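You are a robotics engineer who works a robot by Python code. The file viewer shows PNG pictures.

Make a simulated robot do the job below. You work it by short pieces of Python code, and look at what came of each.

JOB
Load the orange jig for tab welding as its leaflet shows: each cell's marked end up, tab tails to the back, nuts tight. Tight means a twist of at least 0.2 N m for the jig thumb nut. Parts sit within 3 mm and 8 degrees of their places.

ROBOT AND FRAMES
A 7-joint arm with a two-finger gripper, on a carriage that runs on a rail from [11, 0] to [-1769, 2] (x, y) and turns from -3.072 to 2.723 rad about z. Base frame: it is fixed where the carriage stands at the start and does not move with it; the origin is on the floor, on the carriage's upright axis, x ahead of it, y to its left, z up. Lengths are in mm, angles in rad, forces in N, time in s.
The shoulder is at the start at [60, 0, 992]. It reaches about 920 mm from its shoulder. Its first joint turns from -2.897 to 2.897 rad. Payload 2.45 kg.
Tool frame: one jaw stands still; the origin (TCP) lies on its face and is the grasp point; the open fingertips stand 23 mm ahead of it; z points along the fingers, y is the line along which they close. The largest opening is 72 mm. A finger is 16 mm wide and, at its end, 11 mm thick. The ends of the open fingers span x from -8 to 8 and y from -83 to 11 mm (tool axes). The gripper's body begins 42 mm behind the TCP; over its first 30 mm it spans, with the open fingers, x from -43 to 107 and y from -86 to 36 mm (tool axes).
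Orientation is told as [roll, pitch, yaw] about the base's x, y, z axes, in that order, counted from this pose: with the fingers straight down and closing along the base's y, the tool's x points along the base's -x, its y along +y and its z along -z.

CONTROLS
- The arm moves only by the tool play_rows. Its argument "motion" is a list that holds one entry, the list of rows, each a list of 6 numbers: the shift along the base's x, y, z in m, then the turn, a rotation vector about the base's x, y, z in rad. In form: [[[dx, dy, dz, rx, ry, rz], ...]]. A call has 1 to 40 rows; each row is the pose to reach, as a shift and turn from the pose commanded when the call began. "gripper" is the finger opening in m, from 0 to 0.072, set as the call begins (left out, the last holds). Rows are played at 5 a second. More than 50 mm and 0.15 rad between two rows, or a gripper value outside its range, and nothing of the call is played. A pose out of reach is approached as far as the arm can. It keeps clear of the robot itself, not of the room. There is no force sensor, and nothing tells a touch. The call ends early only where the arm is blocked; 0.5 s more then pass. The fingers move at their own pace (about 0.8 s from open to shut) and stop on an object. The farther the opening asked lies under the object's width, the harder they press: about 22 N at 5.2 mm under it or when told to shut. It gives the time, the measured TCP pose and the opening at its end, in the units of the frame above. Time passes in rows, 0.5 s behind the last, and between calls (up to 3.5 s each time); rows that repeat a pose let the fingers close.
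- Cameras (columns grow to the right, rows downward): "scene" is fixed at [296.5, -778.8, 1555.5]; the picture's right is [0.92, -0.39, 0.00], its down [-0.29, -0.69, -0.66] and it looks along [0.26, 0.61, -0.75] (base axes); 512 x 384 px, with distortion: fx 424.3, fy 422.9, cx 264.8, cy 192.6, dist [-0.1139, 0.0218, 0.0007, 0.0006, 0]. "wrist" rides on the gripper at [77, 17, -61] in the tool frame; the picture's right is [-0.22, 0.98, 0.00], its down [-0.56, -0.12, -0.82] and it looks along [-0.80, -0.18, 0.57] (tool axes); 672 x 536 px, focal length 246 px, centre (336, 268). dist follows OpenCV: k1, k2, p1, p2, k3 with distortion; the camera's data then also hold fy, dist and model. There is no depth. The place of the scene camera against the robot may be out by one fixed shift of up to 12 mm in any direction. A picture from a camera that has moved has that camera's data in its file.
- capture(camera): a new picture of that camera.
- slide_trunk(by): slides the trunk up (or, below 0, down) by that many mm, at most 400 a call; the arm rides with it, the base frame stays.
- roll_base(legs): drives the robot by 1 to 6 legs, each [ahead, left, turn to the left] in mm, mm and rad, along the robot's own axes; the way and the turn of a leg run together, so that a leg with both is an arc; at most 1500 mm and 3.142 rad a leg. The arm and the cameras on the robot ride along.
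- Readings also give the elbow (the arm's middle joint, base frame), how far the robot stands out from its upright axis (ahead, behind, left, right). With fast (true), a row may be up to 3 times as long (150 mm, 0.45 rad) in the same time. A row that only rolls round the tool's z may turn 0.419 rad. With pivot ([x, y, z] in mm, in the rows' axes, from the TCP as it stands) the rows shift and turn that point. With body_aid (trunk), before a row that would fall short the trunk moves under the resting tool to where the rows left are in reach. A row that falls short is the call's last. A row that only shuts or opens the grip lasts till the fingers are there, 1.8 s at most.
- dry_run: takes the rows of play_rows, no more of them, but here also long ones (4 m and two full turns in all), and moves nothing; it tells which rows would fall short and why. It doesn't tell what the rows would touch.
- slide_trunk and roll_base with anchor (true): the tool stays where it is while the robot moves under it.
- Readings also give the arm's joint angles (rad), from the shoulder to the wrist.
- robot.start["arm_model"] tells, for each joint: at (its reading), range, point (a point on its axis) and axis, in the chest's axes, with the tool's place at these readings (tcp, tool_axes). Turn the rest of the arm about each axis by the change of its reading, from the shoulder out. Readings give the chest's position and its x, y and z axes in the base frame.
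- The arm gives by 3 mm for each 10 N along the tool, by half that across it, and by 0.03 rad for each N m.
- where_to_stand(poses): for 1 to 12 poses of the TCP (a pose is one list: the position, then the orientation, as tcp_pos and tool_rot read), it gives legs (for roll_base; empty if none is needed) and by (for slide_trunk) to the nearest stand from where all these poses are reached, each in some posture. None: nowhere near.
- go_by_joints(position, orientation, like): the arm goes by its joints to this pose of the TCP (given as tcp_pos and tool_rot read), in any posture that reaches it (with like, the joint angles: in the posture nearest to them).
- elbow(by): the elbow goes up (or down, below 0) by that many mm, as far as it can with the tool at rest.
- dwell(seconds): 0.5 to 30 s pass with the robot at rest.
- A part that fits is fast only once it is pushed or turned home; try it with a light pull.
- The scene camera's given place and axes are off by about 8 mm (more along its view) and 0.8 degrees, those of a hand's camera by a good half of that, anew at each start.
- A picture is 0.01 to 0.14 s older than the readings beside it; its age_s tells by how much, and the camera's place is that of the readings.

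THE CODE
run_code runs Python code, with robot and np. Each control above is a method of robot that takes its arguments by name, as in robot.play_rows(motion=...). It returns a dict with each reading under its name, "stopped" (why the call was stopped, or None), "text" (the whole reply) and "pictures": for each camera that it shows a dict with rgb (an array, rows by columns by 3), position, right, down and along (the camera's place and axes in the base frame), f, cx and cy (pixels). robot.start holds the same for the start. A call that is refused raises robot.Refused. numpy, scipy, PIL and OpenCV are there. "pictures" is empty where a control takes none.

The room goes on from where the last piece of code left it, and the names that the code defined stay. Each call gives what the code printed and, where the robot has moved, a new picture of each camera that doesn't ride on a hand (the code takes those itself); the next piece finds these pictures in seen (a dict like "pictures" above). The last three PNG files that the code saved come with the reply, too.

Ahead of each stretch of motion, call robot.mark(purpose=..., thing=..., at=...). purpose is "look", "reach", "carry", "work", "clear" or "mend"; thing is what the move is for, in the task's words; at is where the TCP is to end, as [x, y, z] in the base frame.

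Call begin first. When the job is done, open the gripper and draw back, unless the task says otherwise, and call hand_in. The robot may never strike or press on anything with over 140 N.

Request:
begin()

```text
The code runs in /workdir/runs/start0.
t: 0.0
tcp_pos: [317.4, -201.6, 1118.0]
tool_rot: [0.0, 0.0, -0.002]
grip_width: 71.8
joint angles: [0.656, -0.058, -0.009, 2.058, -0.38, 1.347, -1.044]
elbow: [72.5, -7.3, 1398.6]
trunk travel left (down, up): [-475.0, 115.0]
robot x, y, heading: [1.5, -1.8, 0.0]
stands out: [380.0, 1979.0, 219.0, 287.0]
chest position: [1.0, -0.4, 991.3]
chest axes: [[1.0, 0.0, 0.0], [0.0, 1.0, 0.0], [0.0, 0.0, 1.0]]
at 0 s; pictures: scene
```

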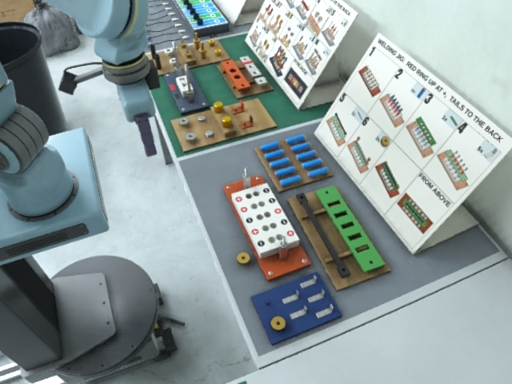

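```python
import numpy as np, cv2
from PIL import Image
print(robot.start.keys())
print(robot.start['arm_model'])
print(robot.start['text'])
r=robot.capture(camera='scene')
print(r['text'])
p=r['pictures']['scene']
print({k:v for k,v in p.items() if k!='rgb'})
S0=p
Image.fromarray(p['rgb']).resize((1536,1152),Image.LANCZOS).save('scene0.png')
r=robot.capture(camera='wrist')
p=r['pictures']['wrist']
W0=p
print({k:v for k,v in p.items() if k!='rgb'})
Image.fromarray(p['rgb']).resize((1344,1072),Image.LANCZOS).save('wrist0.png')
```

```text
dict_keys(['stopped', 'text', 't', 'tcp_pos', 'tool_rot', 'grip_width', 'joint angles', 'elbow', 'trunk travel left (down, up)', 'robot x, y, heading', 'stands out', 'chest position', 'chest axes', 'pictures', 'arm_model'])
{'at': [0.65537, -0.05777, -0.00925, 2.05792, -0.38066, 1.34739, -1.04458], 'range': [[-2.86234, 2.86234], [-1.46608, 2.05949], [-2.56563, 2.56563], [0.03491, 2.56563], [-2.86234, 2.86234], [-2.86234, 2.86234], [-3.00197, 3.00197]], 'point': [[60.0, 0.0, -168.4], [60.0, 0.0, 0.0], [54.4, 4.3, 121.6], [71.5, -9.3, 407.4], [158.3, -77.3, 399.0], [316.0, -200.9, 307.3], [316.0, -200.9, 237.3]], 'axis': [[0.0, 0.0, -1.0], [0.6095, 0.7928, 0.0], [-0.0458, 0.0352, 0.9983], [0.6169, 0.7871, 0.0005], [0.7158, -0.5607, -0.4162], [0.7487, 0.435, -0.5002], [0.0, -0.0001, -1.0]], 'slides': [False, False, False, False, False, False, False], 'tcp': [316.0, -200.9, 125.7], 'tool_axes': [[-1.0, -0.0002, 0.0], [-0.0002, 1.0, -0.0001], [0.0, -0.0001, -1.0]]}
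t: 0.0
tcp_pos: [317.4, -201.6, 1118.0]
tool_rot: [0.0, 0.0, -0.002]
grip_width: 71.8
joint angles: [0.656, -0.058, -0.009, 2.058, -0.38, 1.347, -1.044]
elbow: [72.5, -7.3, 1398.6]
trunk travel left (down, up): [-475.0, 115.0]
robot x, y, heading: [1.5, -1.8, 0.0]
stands out: [380.0, 1979.0, 219.0, 287.0]
chest position: [1.0, -0.4, 991.3]
chest axes: [[1.0, 0.0, 0.0], [0.0, 1.0, 0.0], [0.0, 0.0, 1.0]]
taken
{'position': array([ 296.5, -778.8, 1555.5]), 'right': array([ 0.9212, -0.3891,  0.    ]), 'down': array([-0.2927, -0.6929, -0.659 ]), 'along': array([ 0.2564,  0.6071, -0.7522]), 'f': 424.3, 'cx': 264.8, 'cy': 192.6, 'fy': 422.9, 'dist': array([-0.1139,  0.0218,  0.0007,  0.0006,  0.    ]), 'model': 'radial', 'age_s': 0.06}
{'position': array([ 238.9, -184.6, 1177.5]), 'right': array([2.160e-01, 9.764e-01, 7.000e-04]), 'down': array([ 0.5596, -0.1243,  0.8194]), 'along': array([ 0.8002, -0.1766, -0.5732]), 'f': 246.2, 'cx': 336.0, 'cy': 268.0, 'age_s': 0.016}
at 0 s; pictures: scene0.png, wrist0.png
```

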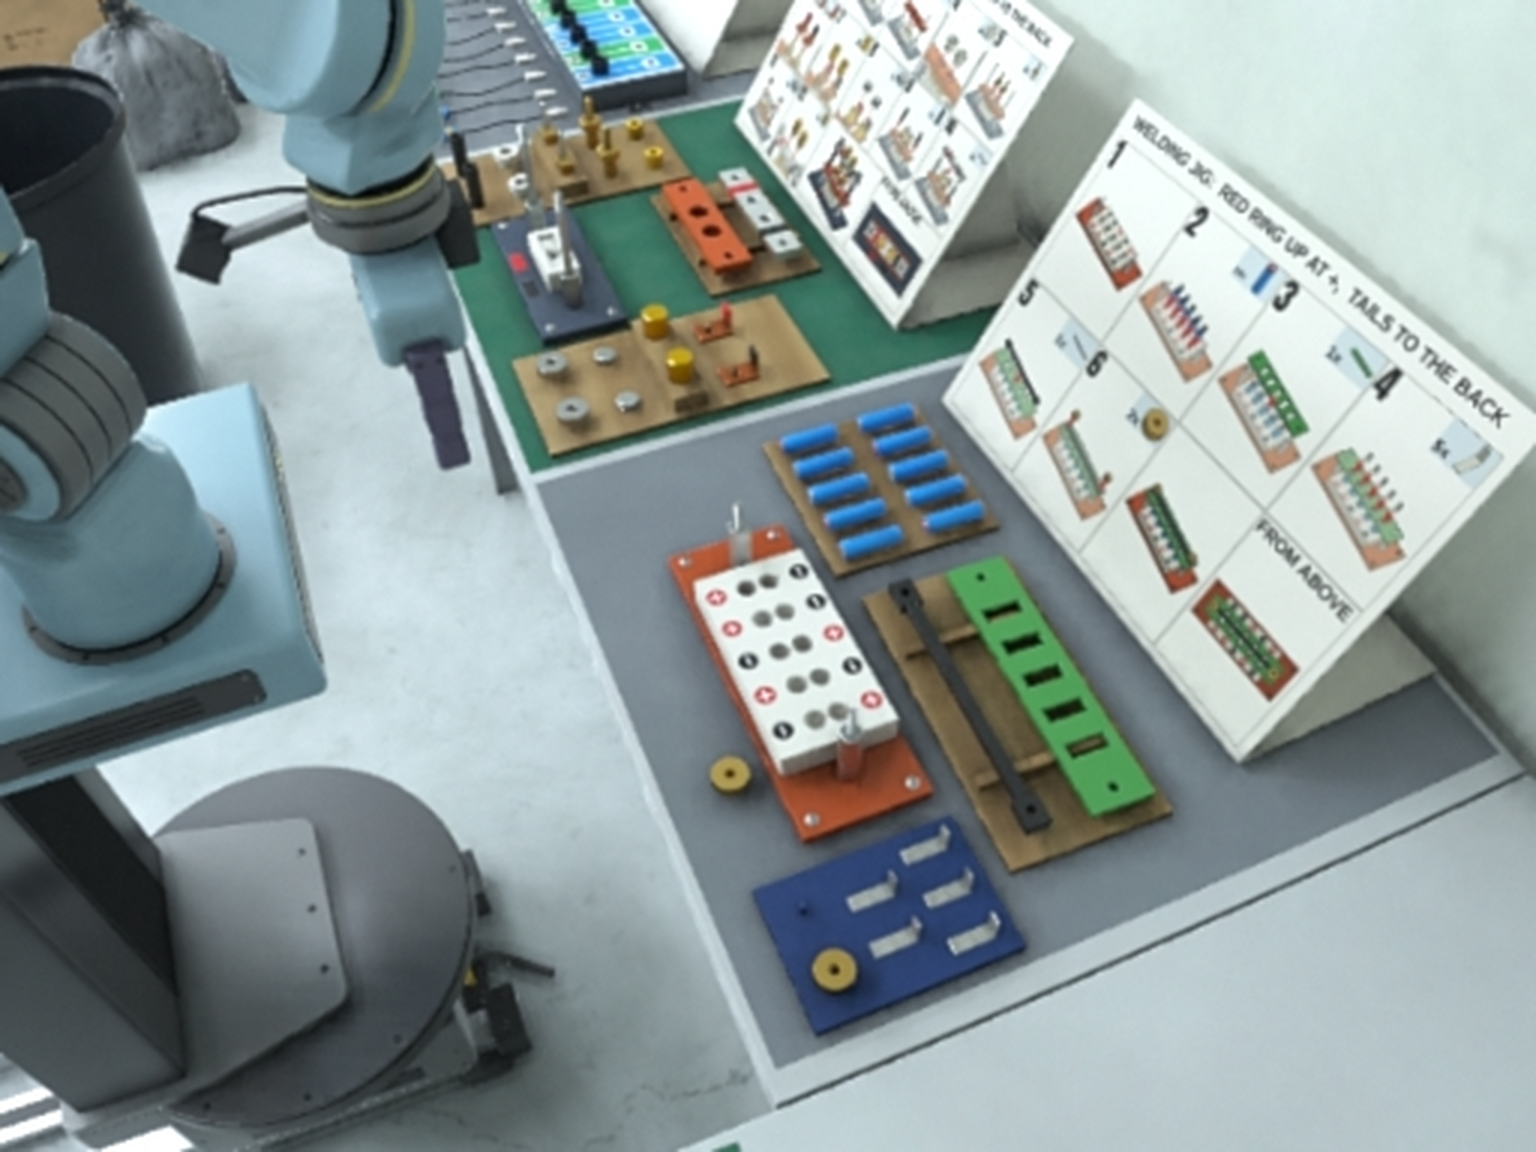

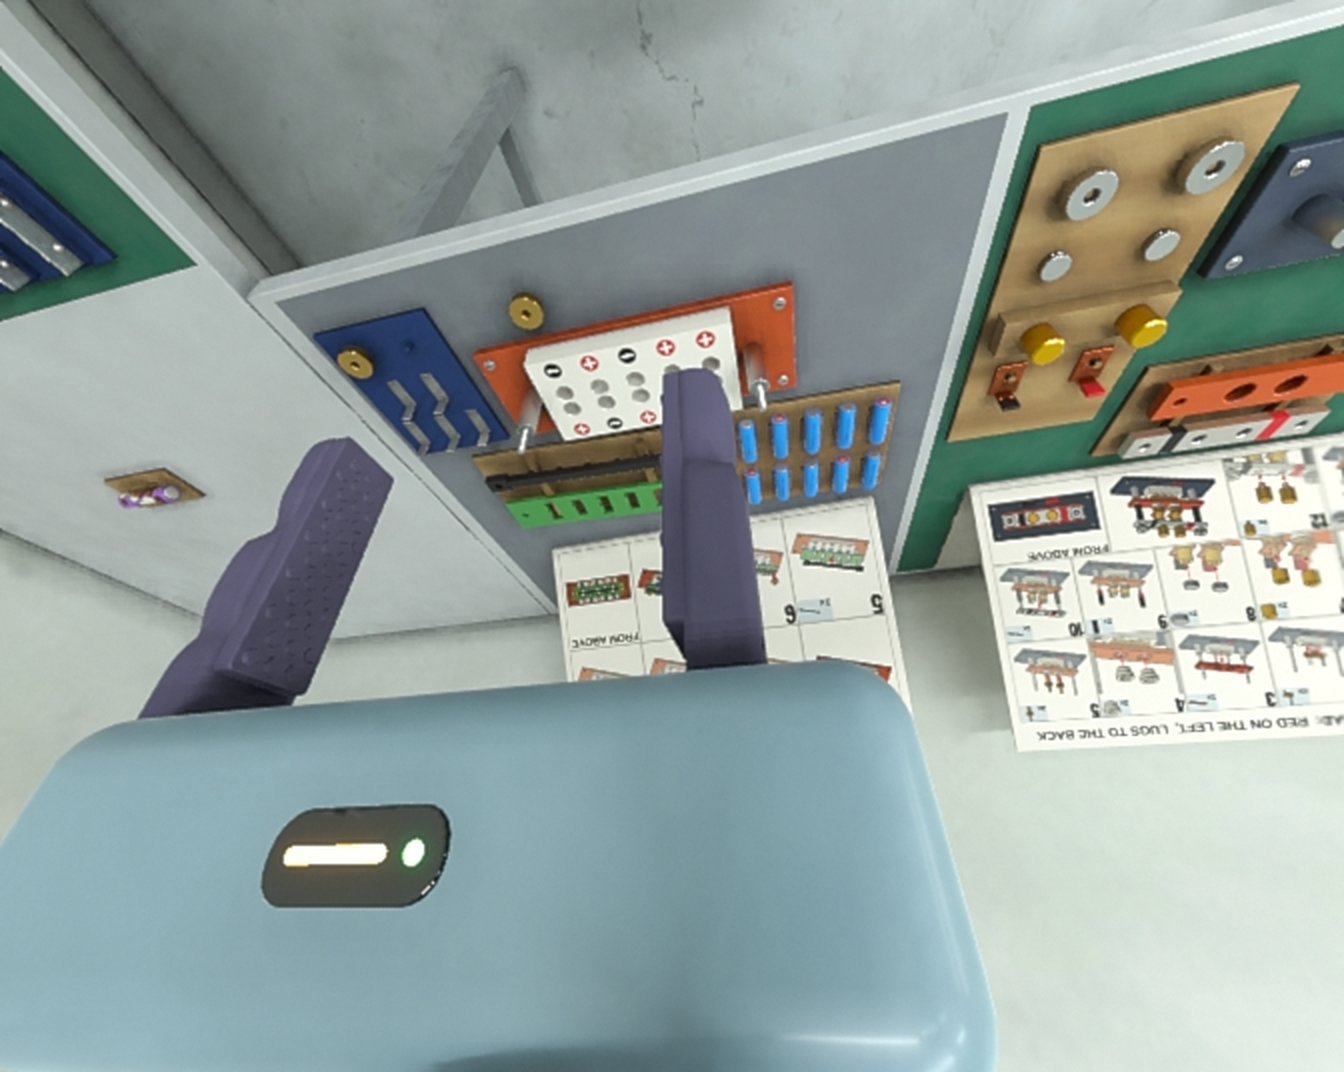

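```python
def grab(cam,n=6):
    ps=[robot.capture(camera=cam)['pictures'][cam] for _ in range(n)]
    p=dict(ps[-1]); p['rgb']=np.mean([q['rgb'].astype(np.float32) for q in ps],0).round().astype(np.uint8)
    p['sd']=np.std([q['rgb'].astype(np.float32) for q in ps],0).mean()
    return p
def crop(p,x0,y0,x1,y1,s,name,grid=None,rot=False):
    a=p['rgb'] if isinstance(p,dict) else p
    im=cv2.resize(a[y0:y1,x0:x1],None,fx=s,fy=s,interpolation=cv2.INTER_CUBIC)
    if grid:
        im=im.copy()
        for x in range((x0//grid+1)*grid,x1,grid):
            X=int((x-x0+.5)*s); cv2.line(im,(X,0),(X,12),(255,255,0),1); cv2.putText(im,str(x),(X-12,24),0,0.4,(255,255,0),1)
        for y in range((y0//grid+1)*grid,y1,grid):
            Y=int((y-y0+.5)*s); cv2.line(im,(0,Y),(12,Y),(255,255,0),1); cv2.putText(im,str(y),(14,Y+4),0,0.4,(255,255,0),1)
    if rot: im=im[::-1,::-1]
    Image.fromarray(np.ascontiguousarray(im)).save(name)
S0=grab('scene',12); W0=grab('wrist',12)
print(S0['sd'],W0['sd'])
crop(S0,305,25,512,260,6,'a.png')
crop(S0,210,125,400,350,6,'b.png',grid=10)
crop(W0,150,130,470,290,5,'c.png',grid=10)
```

```text
0.7356428 6.3878226
at 0 s; pictures: a.png, b.png, c.png
```

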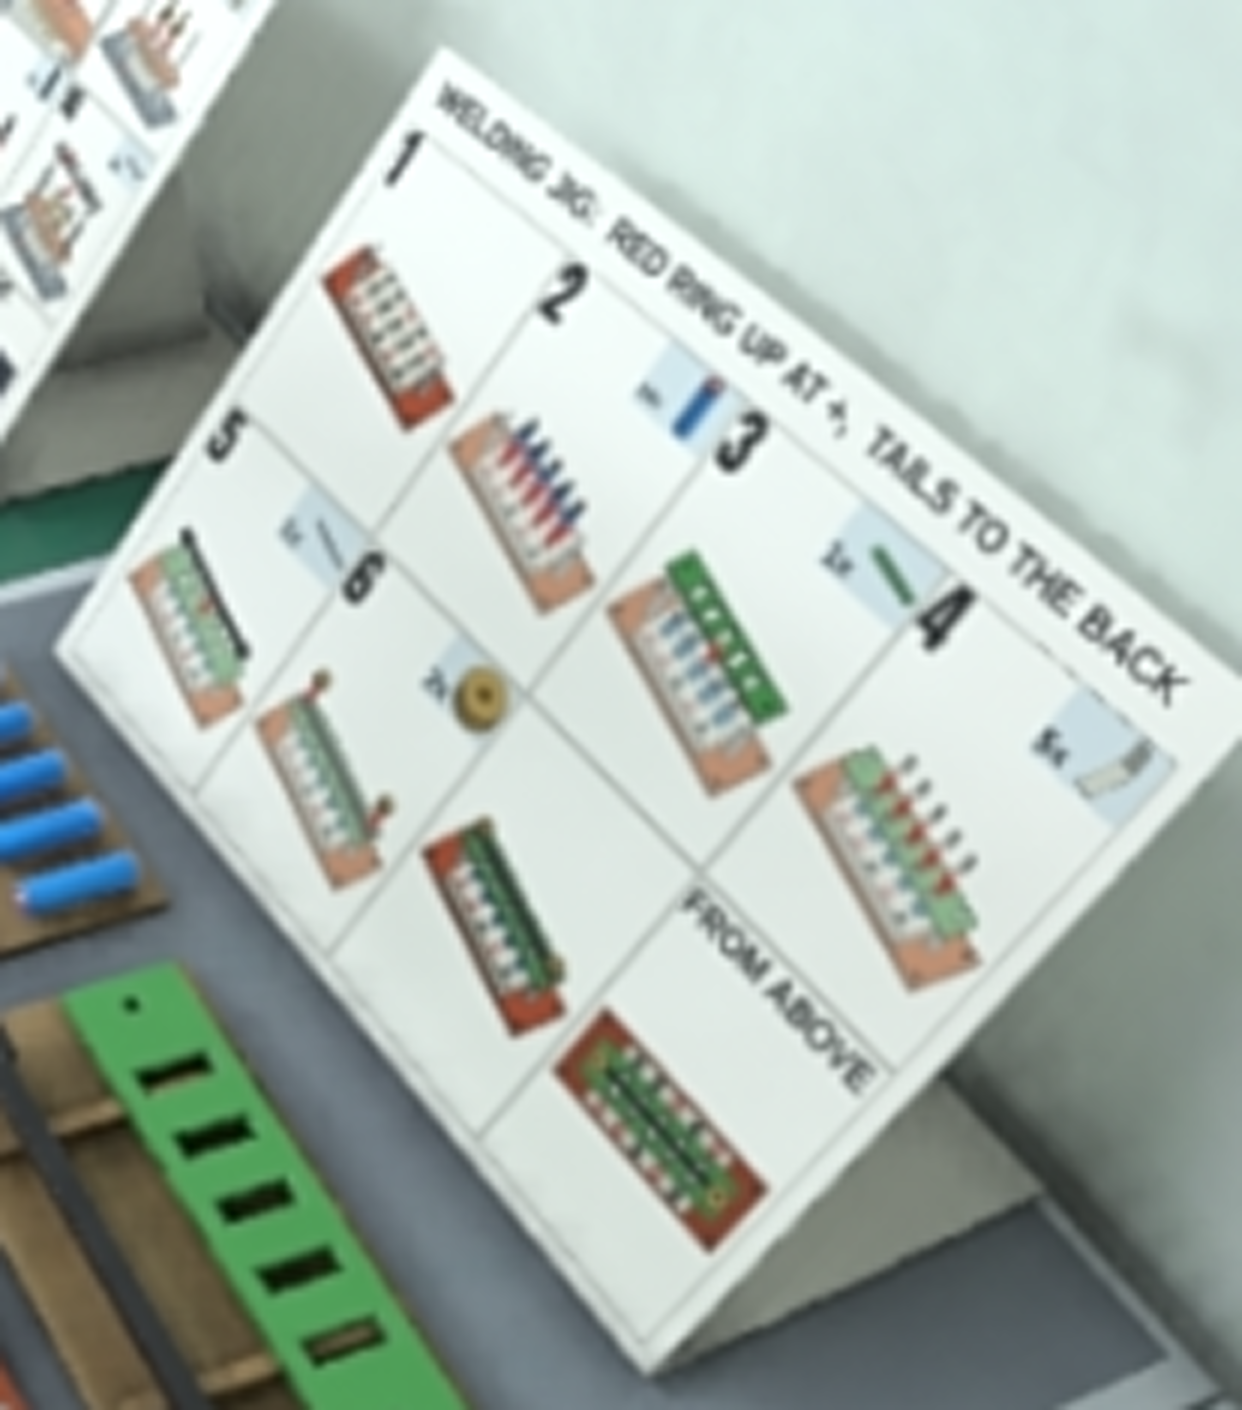

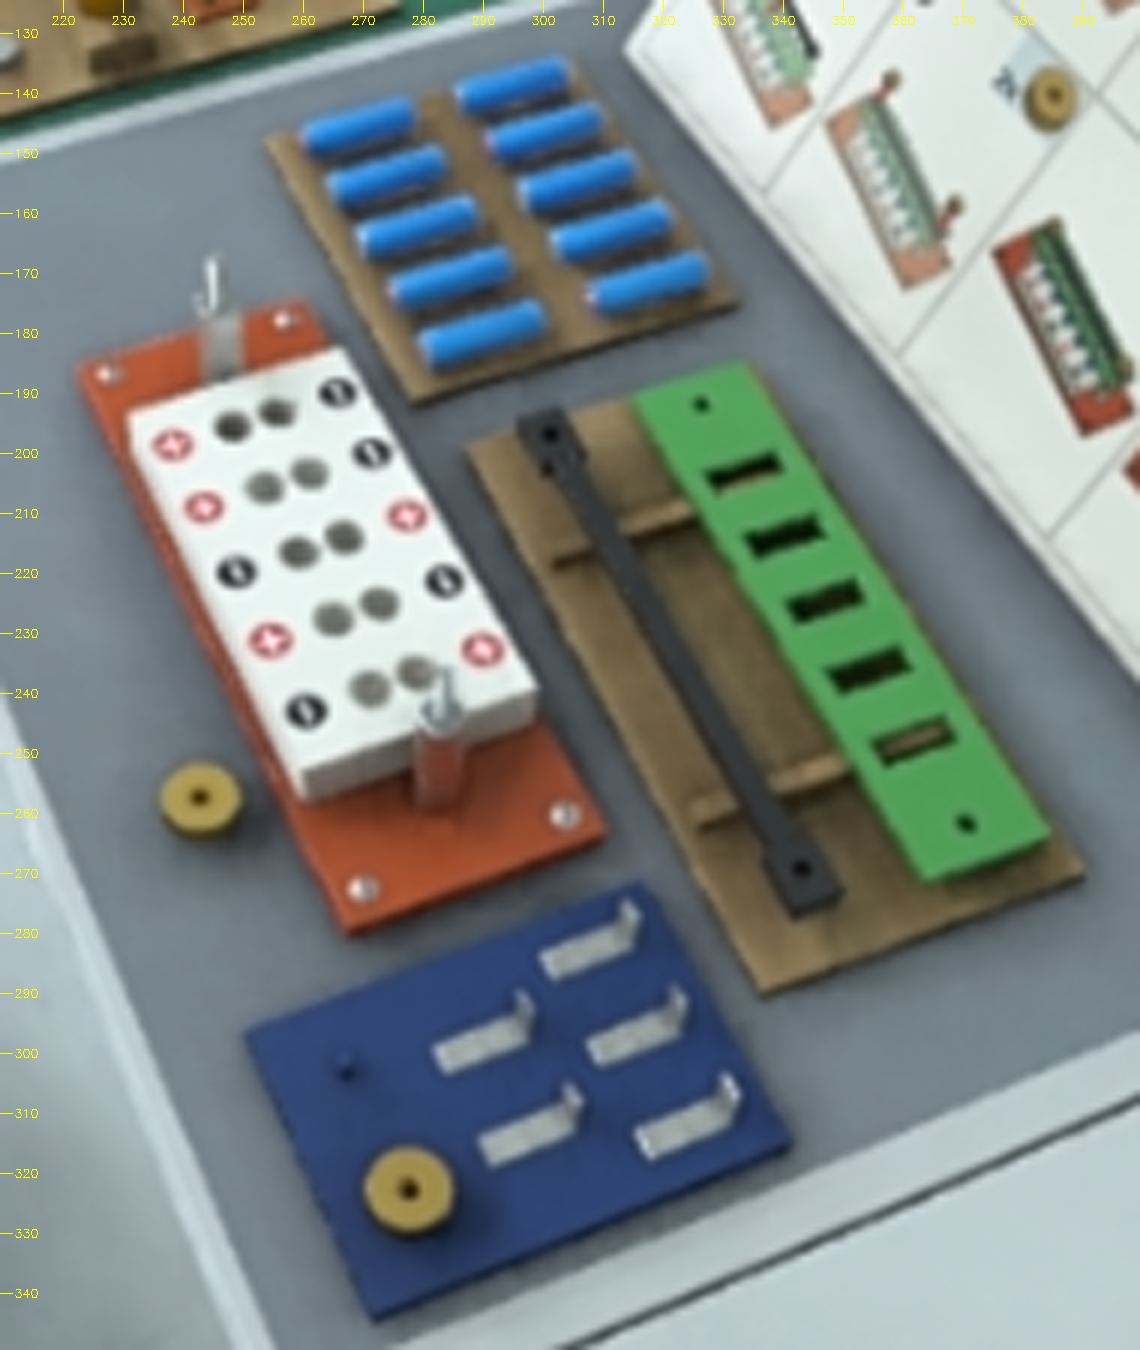

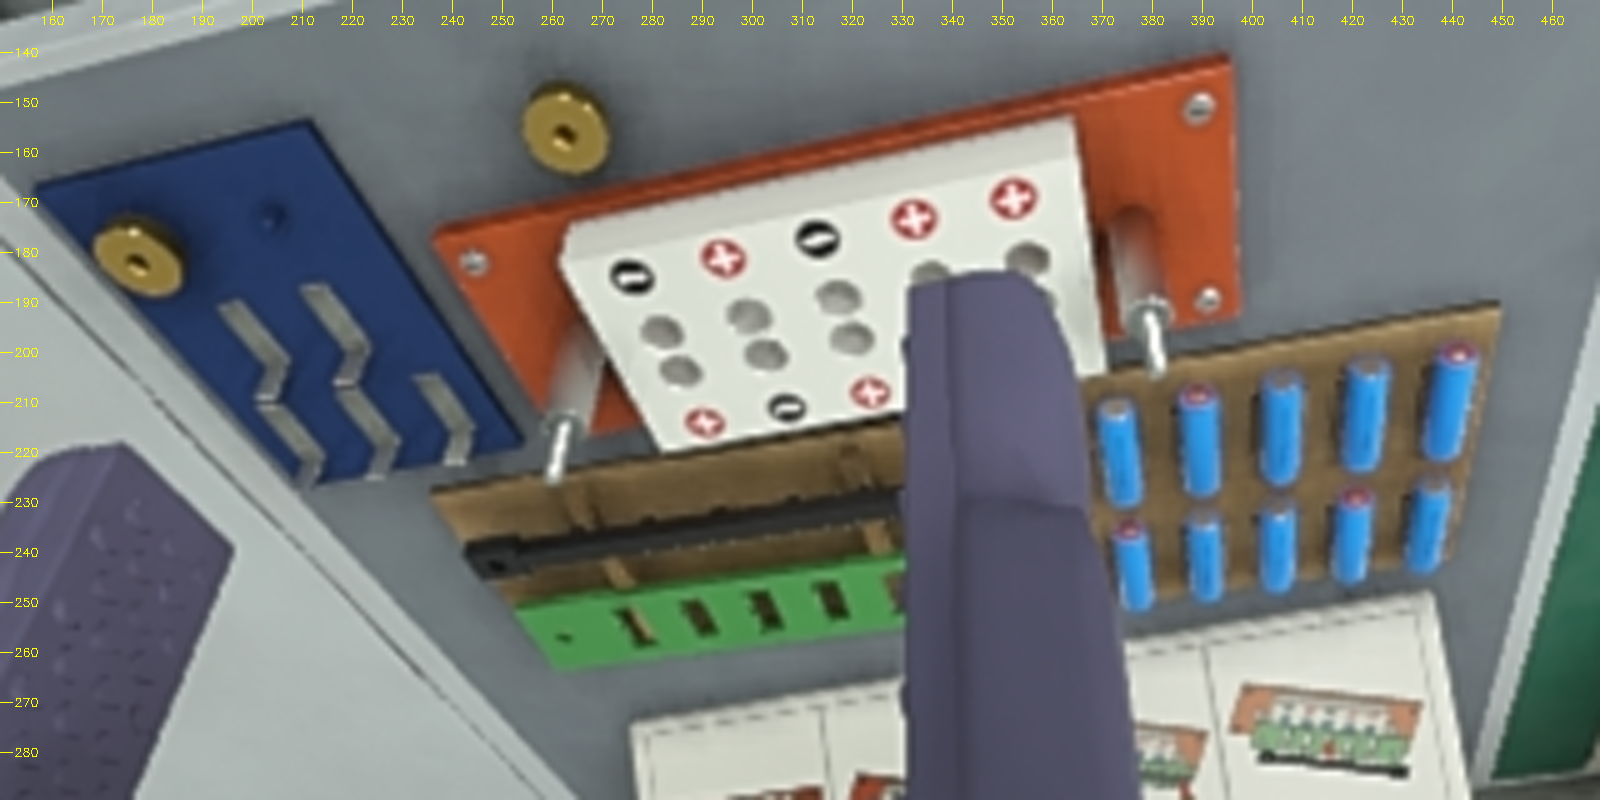

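```python
from scipy.spatial.transform import Rotation as Rot
from scipy.optimize import least_squares
np.set_printoptions(precision=2,suppress=True,linewidth=150)
def camR(p): return np.array([p['right'],p['down'],p['along']])
def ray(p,uv):
    u,v=uv
    K=np.array([[p['f'],0,p['cx']],[0,p.get('fy',p['f']),p['cy']],[0,0,1.]])
    if 'dist' in p:
        x,y=cv2.undistortPoints(np.array([[[u,v]]],float),K,np.array(p['dist'],float))[0,0]
    else: x,y=(u-p['cx'])/p['f'],(v-p['cy'])/p['f']
    d=camR(p).T@np.array([x,y,1.]); return np.array(p['position'],float),d/np.linalg.norm(d)
def proj(p,X):
    X=np.atleast_2d(np.array(X,float)); c=(X-p['position'])@camR(p).T
    x,y=c[:,0]/c[:,2],c[:,1]/c[:,2]
    if 'dist' in p:
        k1,k2,p1,p2,k3=p['dist']; r2=x*x+y*y; s=1+k1*r2+k2*r2*r2+k3*r2**3
        x,y=x*s+2*p1*x*y+p2*(r2+2*x*x), y*s+p1*(r2+2*y*y)+2*p2*x*y
    return np.stack([p['f']*x+p['cx'],p.get('fy',p['f'])*y+p['cy']],1)
def onz(p,uv,z):
    o,d=ray(p,uv); return o+d*(z-o[2])/d[2]
def tri(obs):
    A=np.zeros((3,3));b=np.zeros(3);rs=[]
    for p,uv in obs:
        o,d=ray(p,uv);M=np.eye(3)-np.outer(d,d);A+=M;b+=M@o;rs.append((o,M))
    X=np.linalg.solve(A,b); return X,[round(float(np.linalg.norm(M@(X-o))),2) for o,M in rs]
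sb=lambda x,y:(210+x/6-.5,125+y/6-.5)
wc=lambda x,y:(150+x/5-.5,130+y/5-.5)
pairs={'mF1':((172,444),(1014,198)),'mF2':((204,507),(914,218)),'mF3':((236,572),(817,239)),'mF4':((270,640),(723,258)),'mF5':((306,711),(631,277)),
'mB3':((407,516),(870,392)),'mB4':((444,581),(786,408)),'mB5':((482,649),(705,423)),
'hF1':((232,427),(1027,259)),'hF3':((298,552),(838,297)),'hF4':((333,619),(749,315)),'hF5':((370,689),(661,332)),'hB3':((343,538),(851,338)),'hB4':((379,604),(766,354)),'hB5':((415,673),(681,371)),
'sc1':((109,375),(1198,108)),'sc2':((287,320),(1208,299)),'sc3':((363,889),(473,262)),
'nutA':((200,797),(566,135)),'nutB':((409,1189),(138,263)),'peg':((346,1070),(272,216)),
'stud1':((213,260),(1157,372)),'stud2':((446,672),(555,479)),
'barh2':((801,868),(497,566)),'lidh2':((966,823),(565,637)),
'blue1':((246,1032),(310,120)),'blue2':((374,1322),(37,187)),'blue3':((641,881),(523,442)),
'tray1':((265,140),(1500,305)),'wood1':((762,995),(431,490)),'base1':((76,368),(1228,60)),'base3':((347,932),(434,238))}
for k,(a,b) in pairs.items():
    print(k,*tri([(S0,sb(*a)),(W0,wc(*b))]))
```

```text
mF1 [ 469.17 -204.32  842.61] [10.22, 10.22]
mF2 [ 469.4  -235.94  842.22] [10.09, 10.09]
mF3 [ 469.35 -267.56  842.63] [9.7, 9.7]
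mF4 [ 469.44 -299.04  842.43] [9.51, 9.51]
mF5 [ 469.62 -330.75  842.35] [9.34, 9.34]
mB3 [ 535.63 -267.5   840.38] [10.12, 10.12]
mB4 [ 535.6  -299.26  840.88] [9.88, 9.88]
mB5 [ 535.59 -330.69  840.98] [9.55, 9.55]
hF1 [ 493.19 -203.77  840.27] [10.3, 10.3]
hF3 [ 493.07 -267.36  841.27] [9.97, 9.97]
hF4 [ 493.29 -298.72  841.09] [9.61, 9.61]
hF5 [ 493.41 -330.41  840.97] [9.47, 9.47]
hB3 [ 510.44 -267.71  840.88] [9.95, 9.95]
hB4 [ 510.85 -298.69  840.25] [9.67, 9.67]
hB5 [ 510.57 -330.25  840.77] [9.21, 9.21]
sc1 [ 464.24 -146.09  822.8 ] [10.22, 10.22]
sc2 [ 539.56 -144.35  818.78] [11.08, 11.08]
sc3 [ 465.24 -389.64  821.95] [8.82, 8.82]
nutA [ 428.27 -336.94  824.91] [8.63, 8.63]
nutB [ 435.66 -493.49  829.78] [7.8, 7.8]
peg [ 435.22 -445.88  820.38] [8.18, 8.18]
stud1 [ 503.   -168.07  891.06] [9.39, 9.39]
stud2 [ 504.36 -365.84  891.48] [8.83, 8.83]
barh2 [ 595.17 -448.08  837.55] [9.17, 9.17]
lidh2 [ 659.42 -450.41  827.04] [9.11, 9.11]
blue1 [ 412.12 -417.78  813.29] [8.42, 8.42]
blue2 [ 412.8  -520.55  811.66] [7.39, 7.39]
blue3 [ 553.72 -419.19  812.15] [9.59, 9.59]
tray1 [573.86 -37.49 809.52] [12.31, 12.31]
wood1 [ 571.29 -471.72  810.58] [9.1, 9.1]
base1 [ 453.31 -136.37  820.84] [11.04, 11.04]
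base3 [ 455.53 -399.88  818.06] [8.18, 8.18]
at 0 s; pictures: none, as the robot has not moved
```

```python
AM=robot.start['arm_model']
R0=np.diag([-1.,1,-1])
def rpy2R(rpy): return Rot.from_euler('xyz',rpy).as_matrix()@R0
def R2rpy(R): return Rot.from_matrix(R@R0.T).as_euler('xyz')
def fk(q,chest=(1.0,-0.4,991.3)):
    R=np.eye(3);t=np.zeros(3);pts=[]
    for i in range(7):
        a=np.array(AM['axis'][i]);a=a/np.linalg.norm(a);p=np.array(AM['point'][i])
        pts.append(R@p+t+chest)
        Ri=Rot.from_rotvec(a*(q[i]-AM['at'][i])).as_matrix()
        t=R@(p-Ri@p)+t;R=R@Ri
    return R@np.array(AM['tcp'])+t+chest,R@np.array(AM['tool_axes']).T,pts
print(fk(robot.start['joint angles'])[:2])
# scene cam shifted to roughly agree
sa=lambda x,y:(305+x/6-.5,25+y/6-.5)
for n,uv in dict(lfBL=sa(55,652),lfBR=sa(650,1375),standback=sa(1040,1195),tray_fl=sb(265,140),tray_bl=sb(570,58),tray_br=sb(738,303),tray_fr=sb(415,405),tabledge1=(178,160),tabledge2=(259,368)).items():
    print(n,onz(S0,uv,808))
for n,uv in dict(c1a=sb(308,137),c1b=sb(412,112),c5a=sb(425,350),c5b=sb(542,315),c6a=sb(462,98),c6b=sb(565,70),c10a=sb(592,298),c10b=sb(705,268)).items():
    print(n,onz(S0,uv,817))
print('hF3',onz(S0,sb(298,552),841))
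# leaflet top-left corner: same y as bottom-left
o,d=ray(S0,sa(442,45)); yb=onz(S0,sa(55,652),808)[1]; print(o+d*(yb-o[1])/d[1])
print(tri([(S0,sa(55,652)),(W0,wc(1432,592))]),tri([(S0,sa(650,1375)),(W0,wc(632,722))]))
crop(W0,270,240,460,345,7,'a.png',rot=True)
crop(S0,0,0,180,180,6,'b.png',grid=10)
```

```text
(array([ 316.98, -201.33, 1117.05]), array([[-1.,  0.,  0.],
       [ 0.,  1., -0.],
       [-0., -0., -1.]]))
lfBL [754.81 -30.53 808.  ]
lfBR [ 771.98 -455.03  808.  ]
standback [ 958.66 -449.04  808.  ]
tray_fl [584.86 -22.02 808.  ]
tray_bl [730.23 -24.72 808.  ]
tray_br [ 725.63 -186.96  808.  ]
tray_fr [ 581.99 -186.42  808.  ]
tabledge1 [391.95  11.18 808.  ]
tabledge2 [ 383.33 -546.98  808.  ]
c1a [598.97 -36.53 817.  ]
c1b [646.31 -39.26 817.  ]
c5a [ 594.01 -168.68  817.  ]
c5b [ 644.85 -169.49  817.  ]
c6a [669.97 -39.4  817.  ]
c6b [719.39 -40.15 817.  ]
c10a [ 667.52 -168.82  817.  ]
c10b [ 717.64 -171.53  817.  ]
hF3 [ 502.51 -260.11  841.  ]
[ 901.26  -30.53 1074.37]
(array([746.1 , -41.98, 804.94]), [11.71, 11.71]) (array([ 760.05, -462.73,  809.56]), [10.3, 10.3])
at 0 s; pictures: a.png, b.png
```

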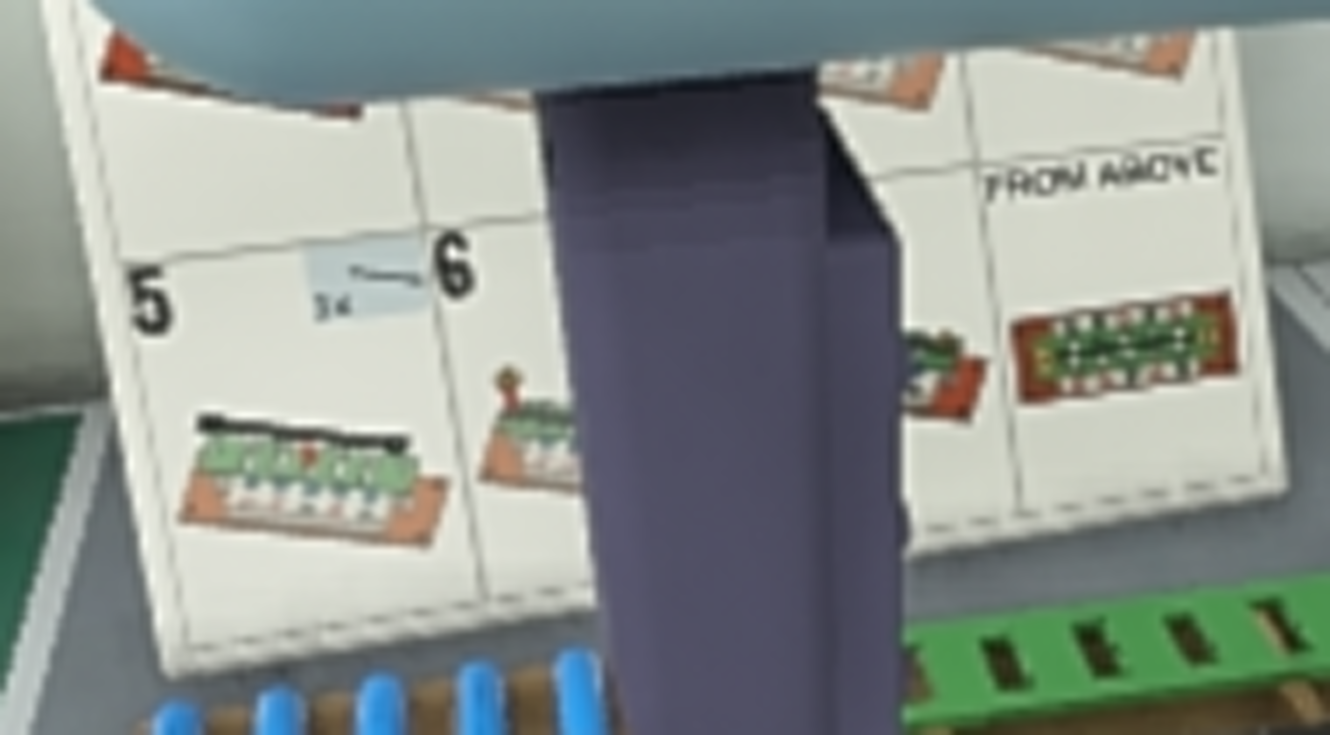

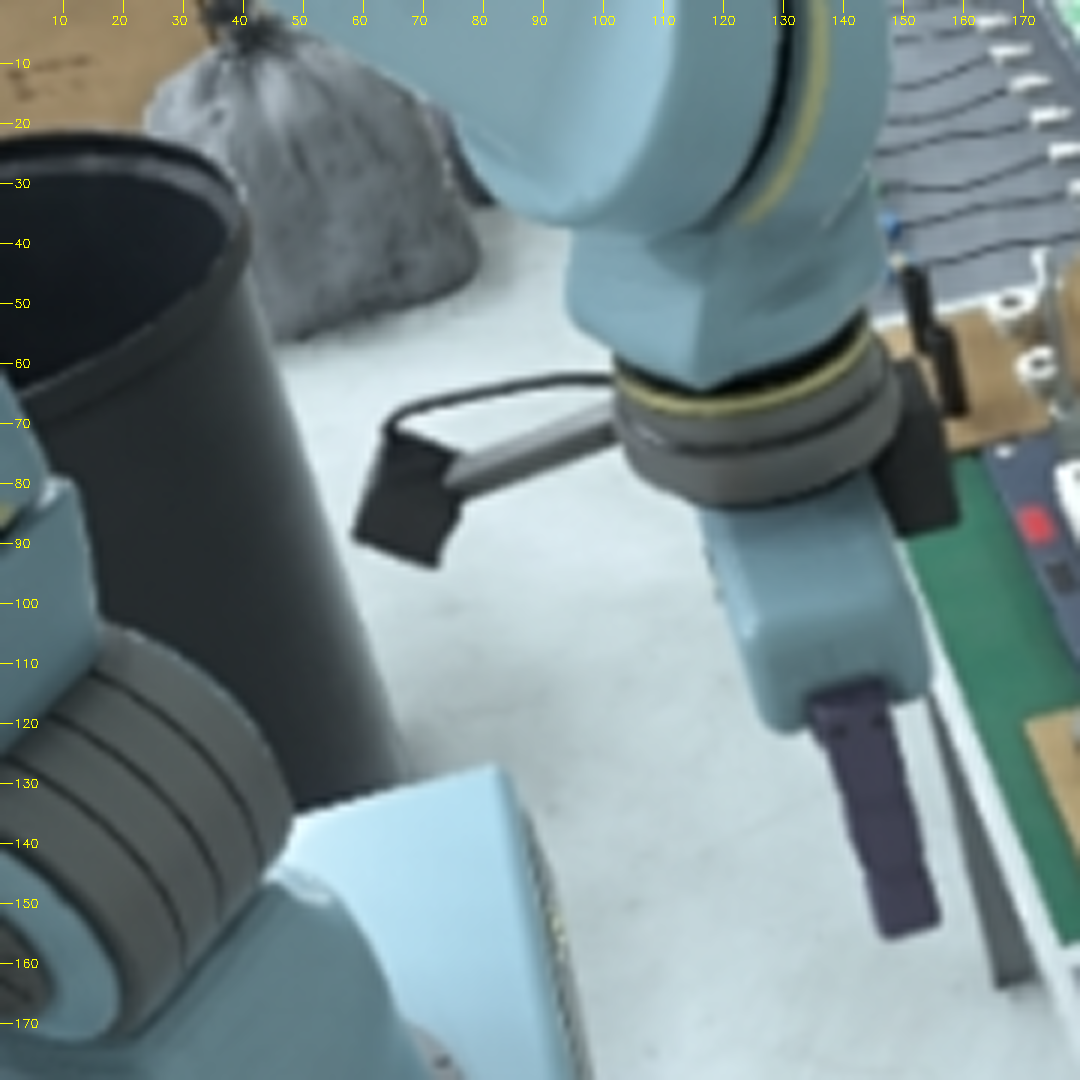

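```python
CMD={'p':np.array([317.4,-201.6,1118.0]),'R':rpy2R([0,0,0])}
LAST={'r':robot.start}
def ori(pitch=0,yaw=0,roll=0):
    # yaw about base z first, then pitch about base y (deg): pitch>0 -> hand body leans to +x
    return Rot.from_euler('x',roll,degrees=True).as_matrix()@Rot.from_euler('y',pitch,degrees=True).as_matrix()@Rot.from_euler('z',yaw,degrees=True).as_matrix()@R0
def rowof(p,R,c=None):
    c=c or CMD
    return list((np.array(p)-c['p'])/1000)+list(Rot.from_matrix(R@c['R'].T).as_rotvec())
def dry(poses):
    r=robot.dry_run(motion=[[rowof(p,R) for p,R in poses]]); print(r['text']); return r
print(ori(40)[:,2],ori(40)[:,0])
r=dry([((635,-168,900),ori(40)),((635,-168,835),ori(40)),((635,-40,835),ori(40)),((635,-40,930),ori(40)),((480,-200,930),ori(-50)),((480,-200,875),ori(-50)),((480,-325,875),ori(-50))])
print(r.keys())
r=dry([((500,-200,1000),ori(0,90)),((660,-182,900),ori(-45,179)),((660,-182,835),ori(-45,179)),((660,-54,835),ori(-45,179)),((660,-54,930),ori(-45,179)),((523,-210,930),ori(45,179)),((523,-210,875),ori(45,179)),((523,-338,875),ori(45,179))])
r=dry([((500,-200,1000),ori(0,-90)),((660,-182,900),ori(-45,-179)),((660,-182,835),ori(-45,-179)),((660,-54,835),ori(-45,-179)),((660,-54,930),ori(-45,-179)),((523,-210,930),ori(45,-179)),((523,-210,875),ori(45,-179)),((523,-338,875),ori(45,-179))])
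```

```text
[-0.64  0.   -0.77] [-0.77  0.    0.64]
every row is in reach
dict_keys(['stopped', 'text', 'every row is in reach', 'pictures'])
would fall short: row 6, 7, 8 (row 6: joint 7 at its end (1 is at the shoulder); short by 77.0 mm and 0.855 rad; another posture of the arm reaches the last pose; with body_aid the robot looks for a place from which the rows are in reach)
every row is in reach
at 0 s; pictures: scene
```

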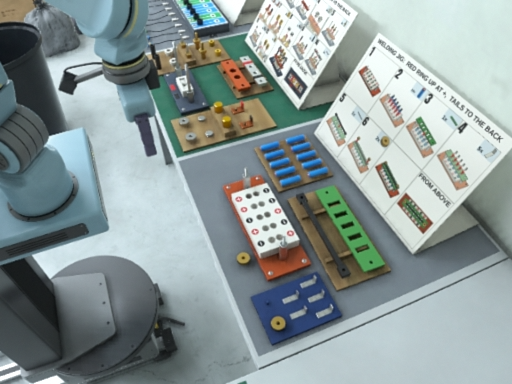

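```python
import pickle
from scipy.spatial.transform import Slerp
from scipy.interpolate import PchipInterpolator
LOG=[]
def show(r):
    print('t',r['t'],'tcp',np.array(r['tcp_pos']),'err',np.array(r['tcp_pos'])-CMD['p'],'rerr(mrad)',1000*Rot.from_matrix(rpy2R(r['tool_rot'])@CMD['R'].T).as_rotvec(),'grip',r['grip_width'],'q',np.array(r['joint angles']),'stopped',r['stopped'])
def play(poses,grip=None,quiet=False,**kw):
    out=None
    for i in range(0,len(poses),40):
        ch=poses[i:i+40]
        a=dict(motion=[[rowof(p,R) for p,R in ch]],**kw)
        if grip is not None: a['gripper']=grip/1000
        out=robot.play_rows(**a)
        CMD['p']=np.array(ch[-1][0],float);CMD['R']=ch[-1][1]
        LAST['r']=out
        if out['stopped']:
            print('STOPPED',out['text']); break
    if not quiet: show(out)
    return out
def plan(wps,v=40,w=0.135,vend=None,start=None):
    # smooth path through waypoints [(p,R),...]; v mm/row, w rad/row
    st=start or (CMD['p'],CMD['R'])
    P=[np.array(st[0],float)]+[np.array(p,float) for p,_ in wps];Rs=[st[1]]+[R for _,R in wps]
    seg=[max(np.linalg.norm(P[i+1]-P[i])/v,Rot.from_matrix(Rs[i+1]@Rs[i].T).magnitude()/w,1e-3) for i in range(len(wps))]
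    s=np.r_[0,np.cumsum(seg)]
    fp=PchipInterpolator(s,np.array(P)) if len(P)>2 else (lambda t:P[0]+(P[1]-P[0])*t/s[-1])
    sl=Slerp(s,Rot.from_matrix(np.array(Rs)))
    n=int(np.ceil(s[-1]))+1
    while True:
        wt=np.ones(n)
        if n>=3: wt[0]=.55;wt[-1]=.45
        t=np.clip(np.cumsum(wt)/wt.sum()*s[-1],0,s[-1])
        out=[(np.array(fp(x)),sl(x).as_matrix()) for x in t]
        al=[(P[0],Rs[0])]+out
        if all(np.linalg.norm(al[i+1][0]-al[i][0])<49 and Rot.from_matrix(al[i+1][1]@al[i][1].T).magnitude()<0.148 for i in range(n)): return out
        n+=1
def go(wps,grip=None,v=40,w=0.135,quiet=False):
    return play(plan(wps,v,w),grip,quiet)
VIEWS={}
def snap(name,n=4):
    p=grab('wrist',n); r=LAST['r']
    p['tcp']=np.array(r['tcp_pos'],float);p['R']=rpy2R(r['tool_rot']);p['grip']=r['grip_width'];p['cmd']=(CMD['p'].copy(),CMD['R'].copy());p['q']=r['joint angles']
    VIEWS[name]=p; return p
def full(p,name,s=2): Image.fromarray(cv2.resize(p['rgb'],None,fx=s,fy=s,interpolation=cv2.INTER_CUBIC)).save(name)
W0['tcp']=np.array(robot.start['tcp_pos']);W0['R']=rpy2R(robot.start['tool_rot']);W0['grip']=71.8;W0['cmd']=(CMD['p'].copy(),CMD['R'].copy());VIEWS['v0']=W0
robot.mark(purpose='reach',thing='first cell',at=[635,-168,835])
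r=go([((450,-215,1020),ori(12))],grip=50)
full(snap('v1'),'a.png')
r=go([((550,-200,965),ori(27))],grip=34)
full(snap('v2'),'b.png')
print(r['text'])
```

```text
t 1.6 tcp [ 448.  -213.6 1018.8] err [-2.   1.4 -1.2] rerr(mrad) [-1.96  0.56  1.42] grip 49.9 q [ 0.5   0.39  0.05  1.79 -0.51  1.35 -0.78] stopped None
t 2.9 tcp [ 547.7 -197.9  964. ] err [-2.3  2.1 -1. ] rerr(mrad) [-1.78  0.76 -0.09] grip 34.2 q [ 0.35  0.76  0.02  1.35 -0.72  1.79 -0.83] stopped None
t: 2.9
tcp_pos: [547.7, -197.9, 964.0]
tool_rot: [-0.002, 0.472, -0.001]
grip_width: 34.2
joint angles: [0.349, 0.761, 0.023, 1.353, -0.723, 1.787, -0.833]
elbow: [350.1, -103.9, 1261.4]
joints allow a turn about the tool's z of: [5.585, -2.443]
trunk travel left (down, up): [-475.0, 115.0]
robot x, y, heading: [1.5, -1.8, 0.0]
stands out: [698.0, 1979.0, 219.0, 277.0]
chest position: [0.9, -0.4, 991.3]
chest axes: [[1.0, 0.0, 0.0001], [0.0, 1.0, 0.0], [-0.0001, 0.0, 1.0]]
at 3 s; pictures: scene, a.png, b.png
```

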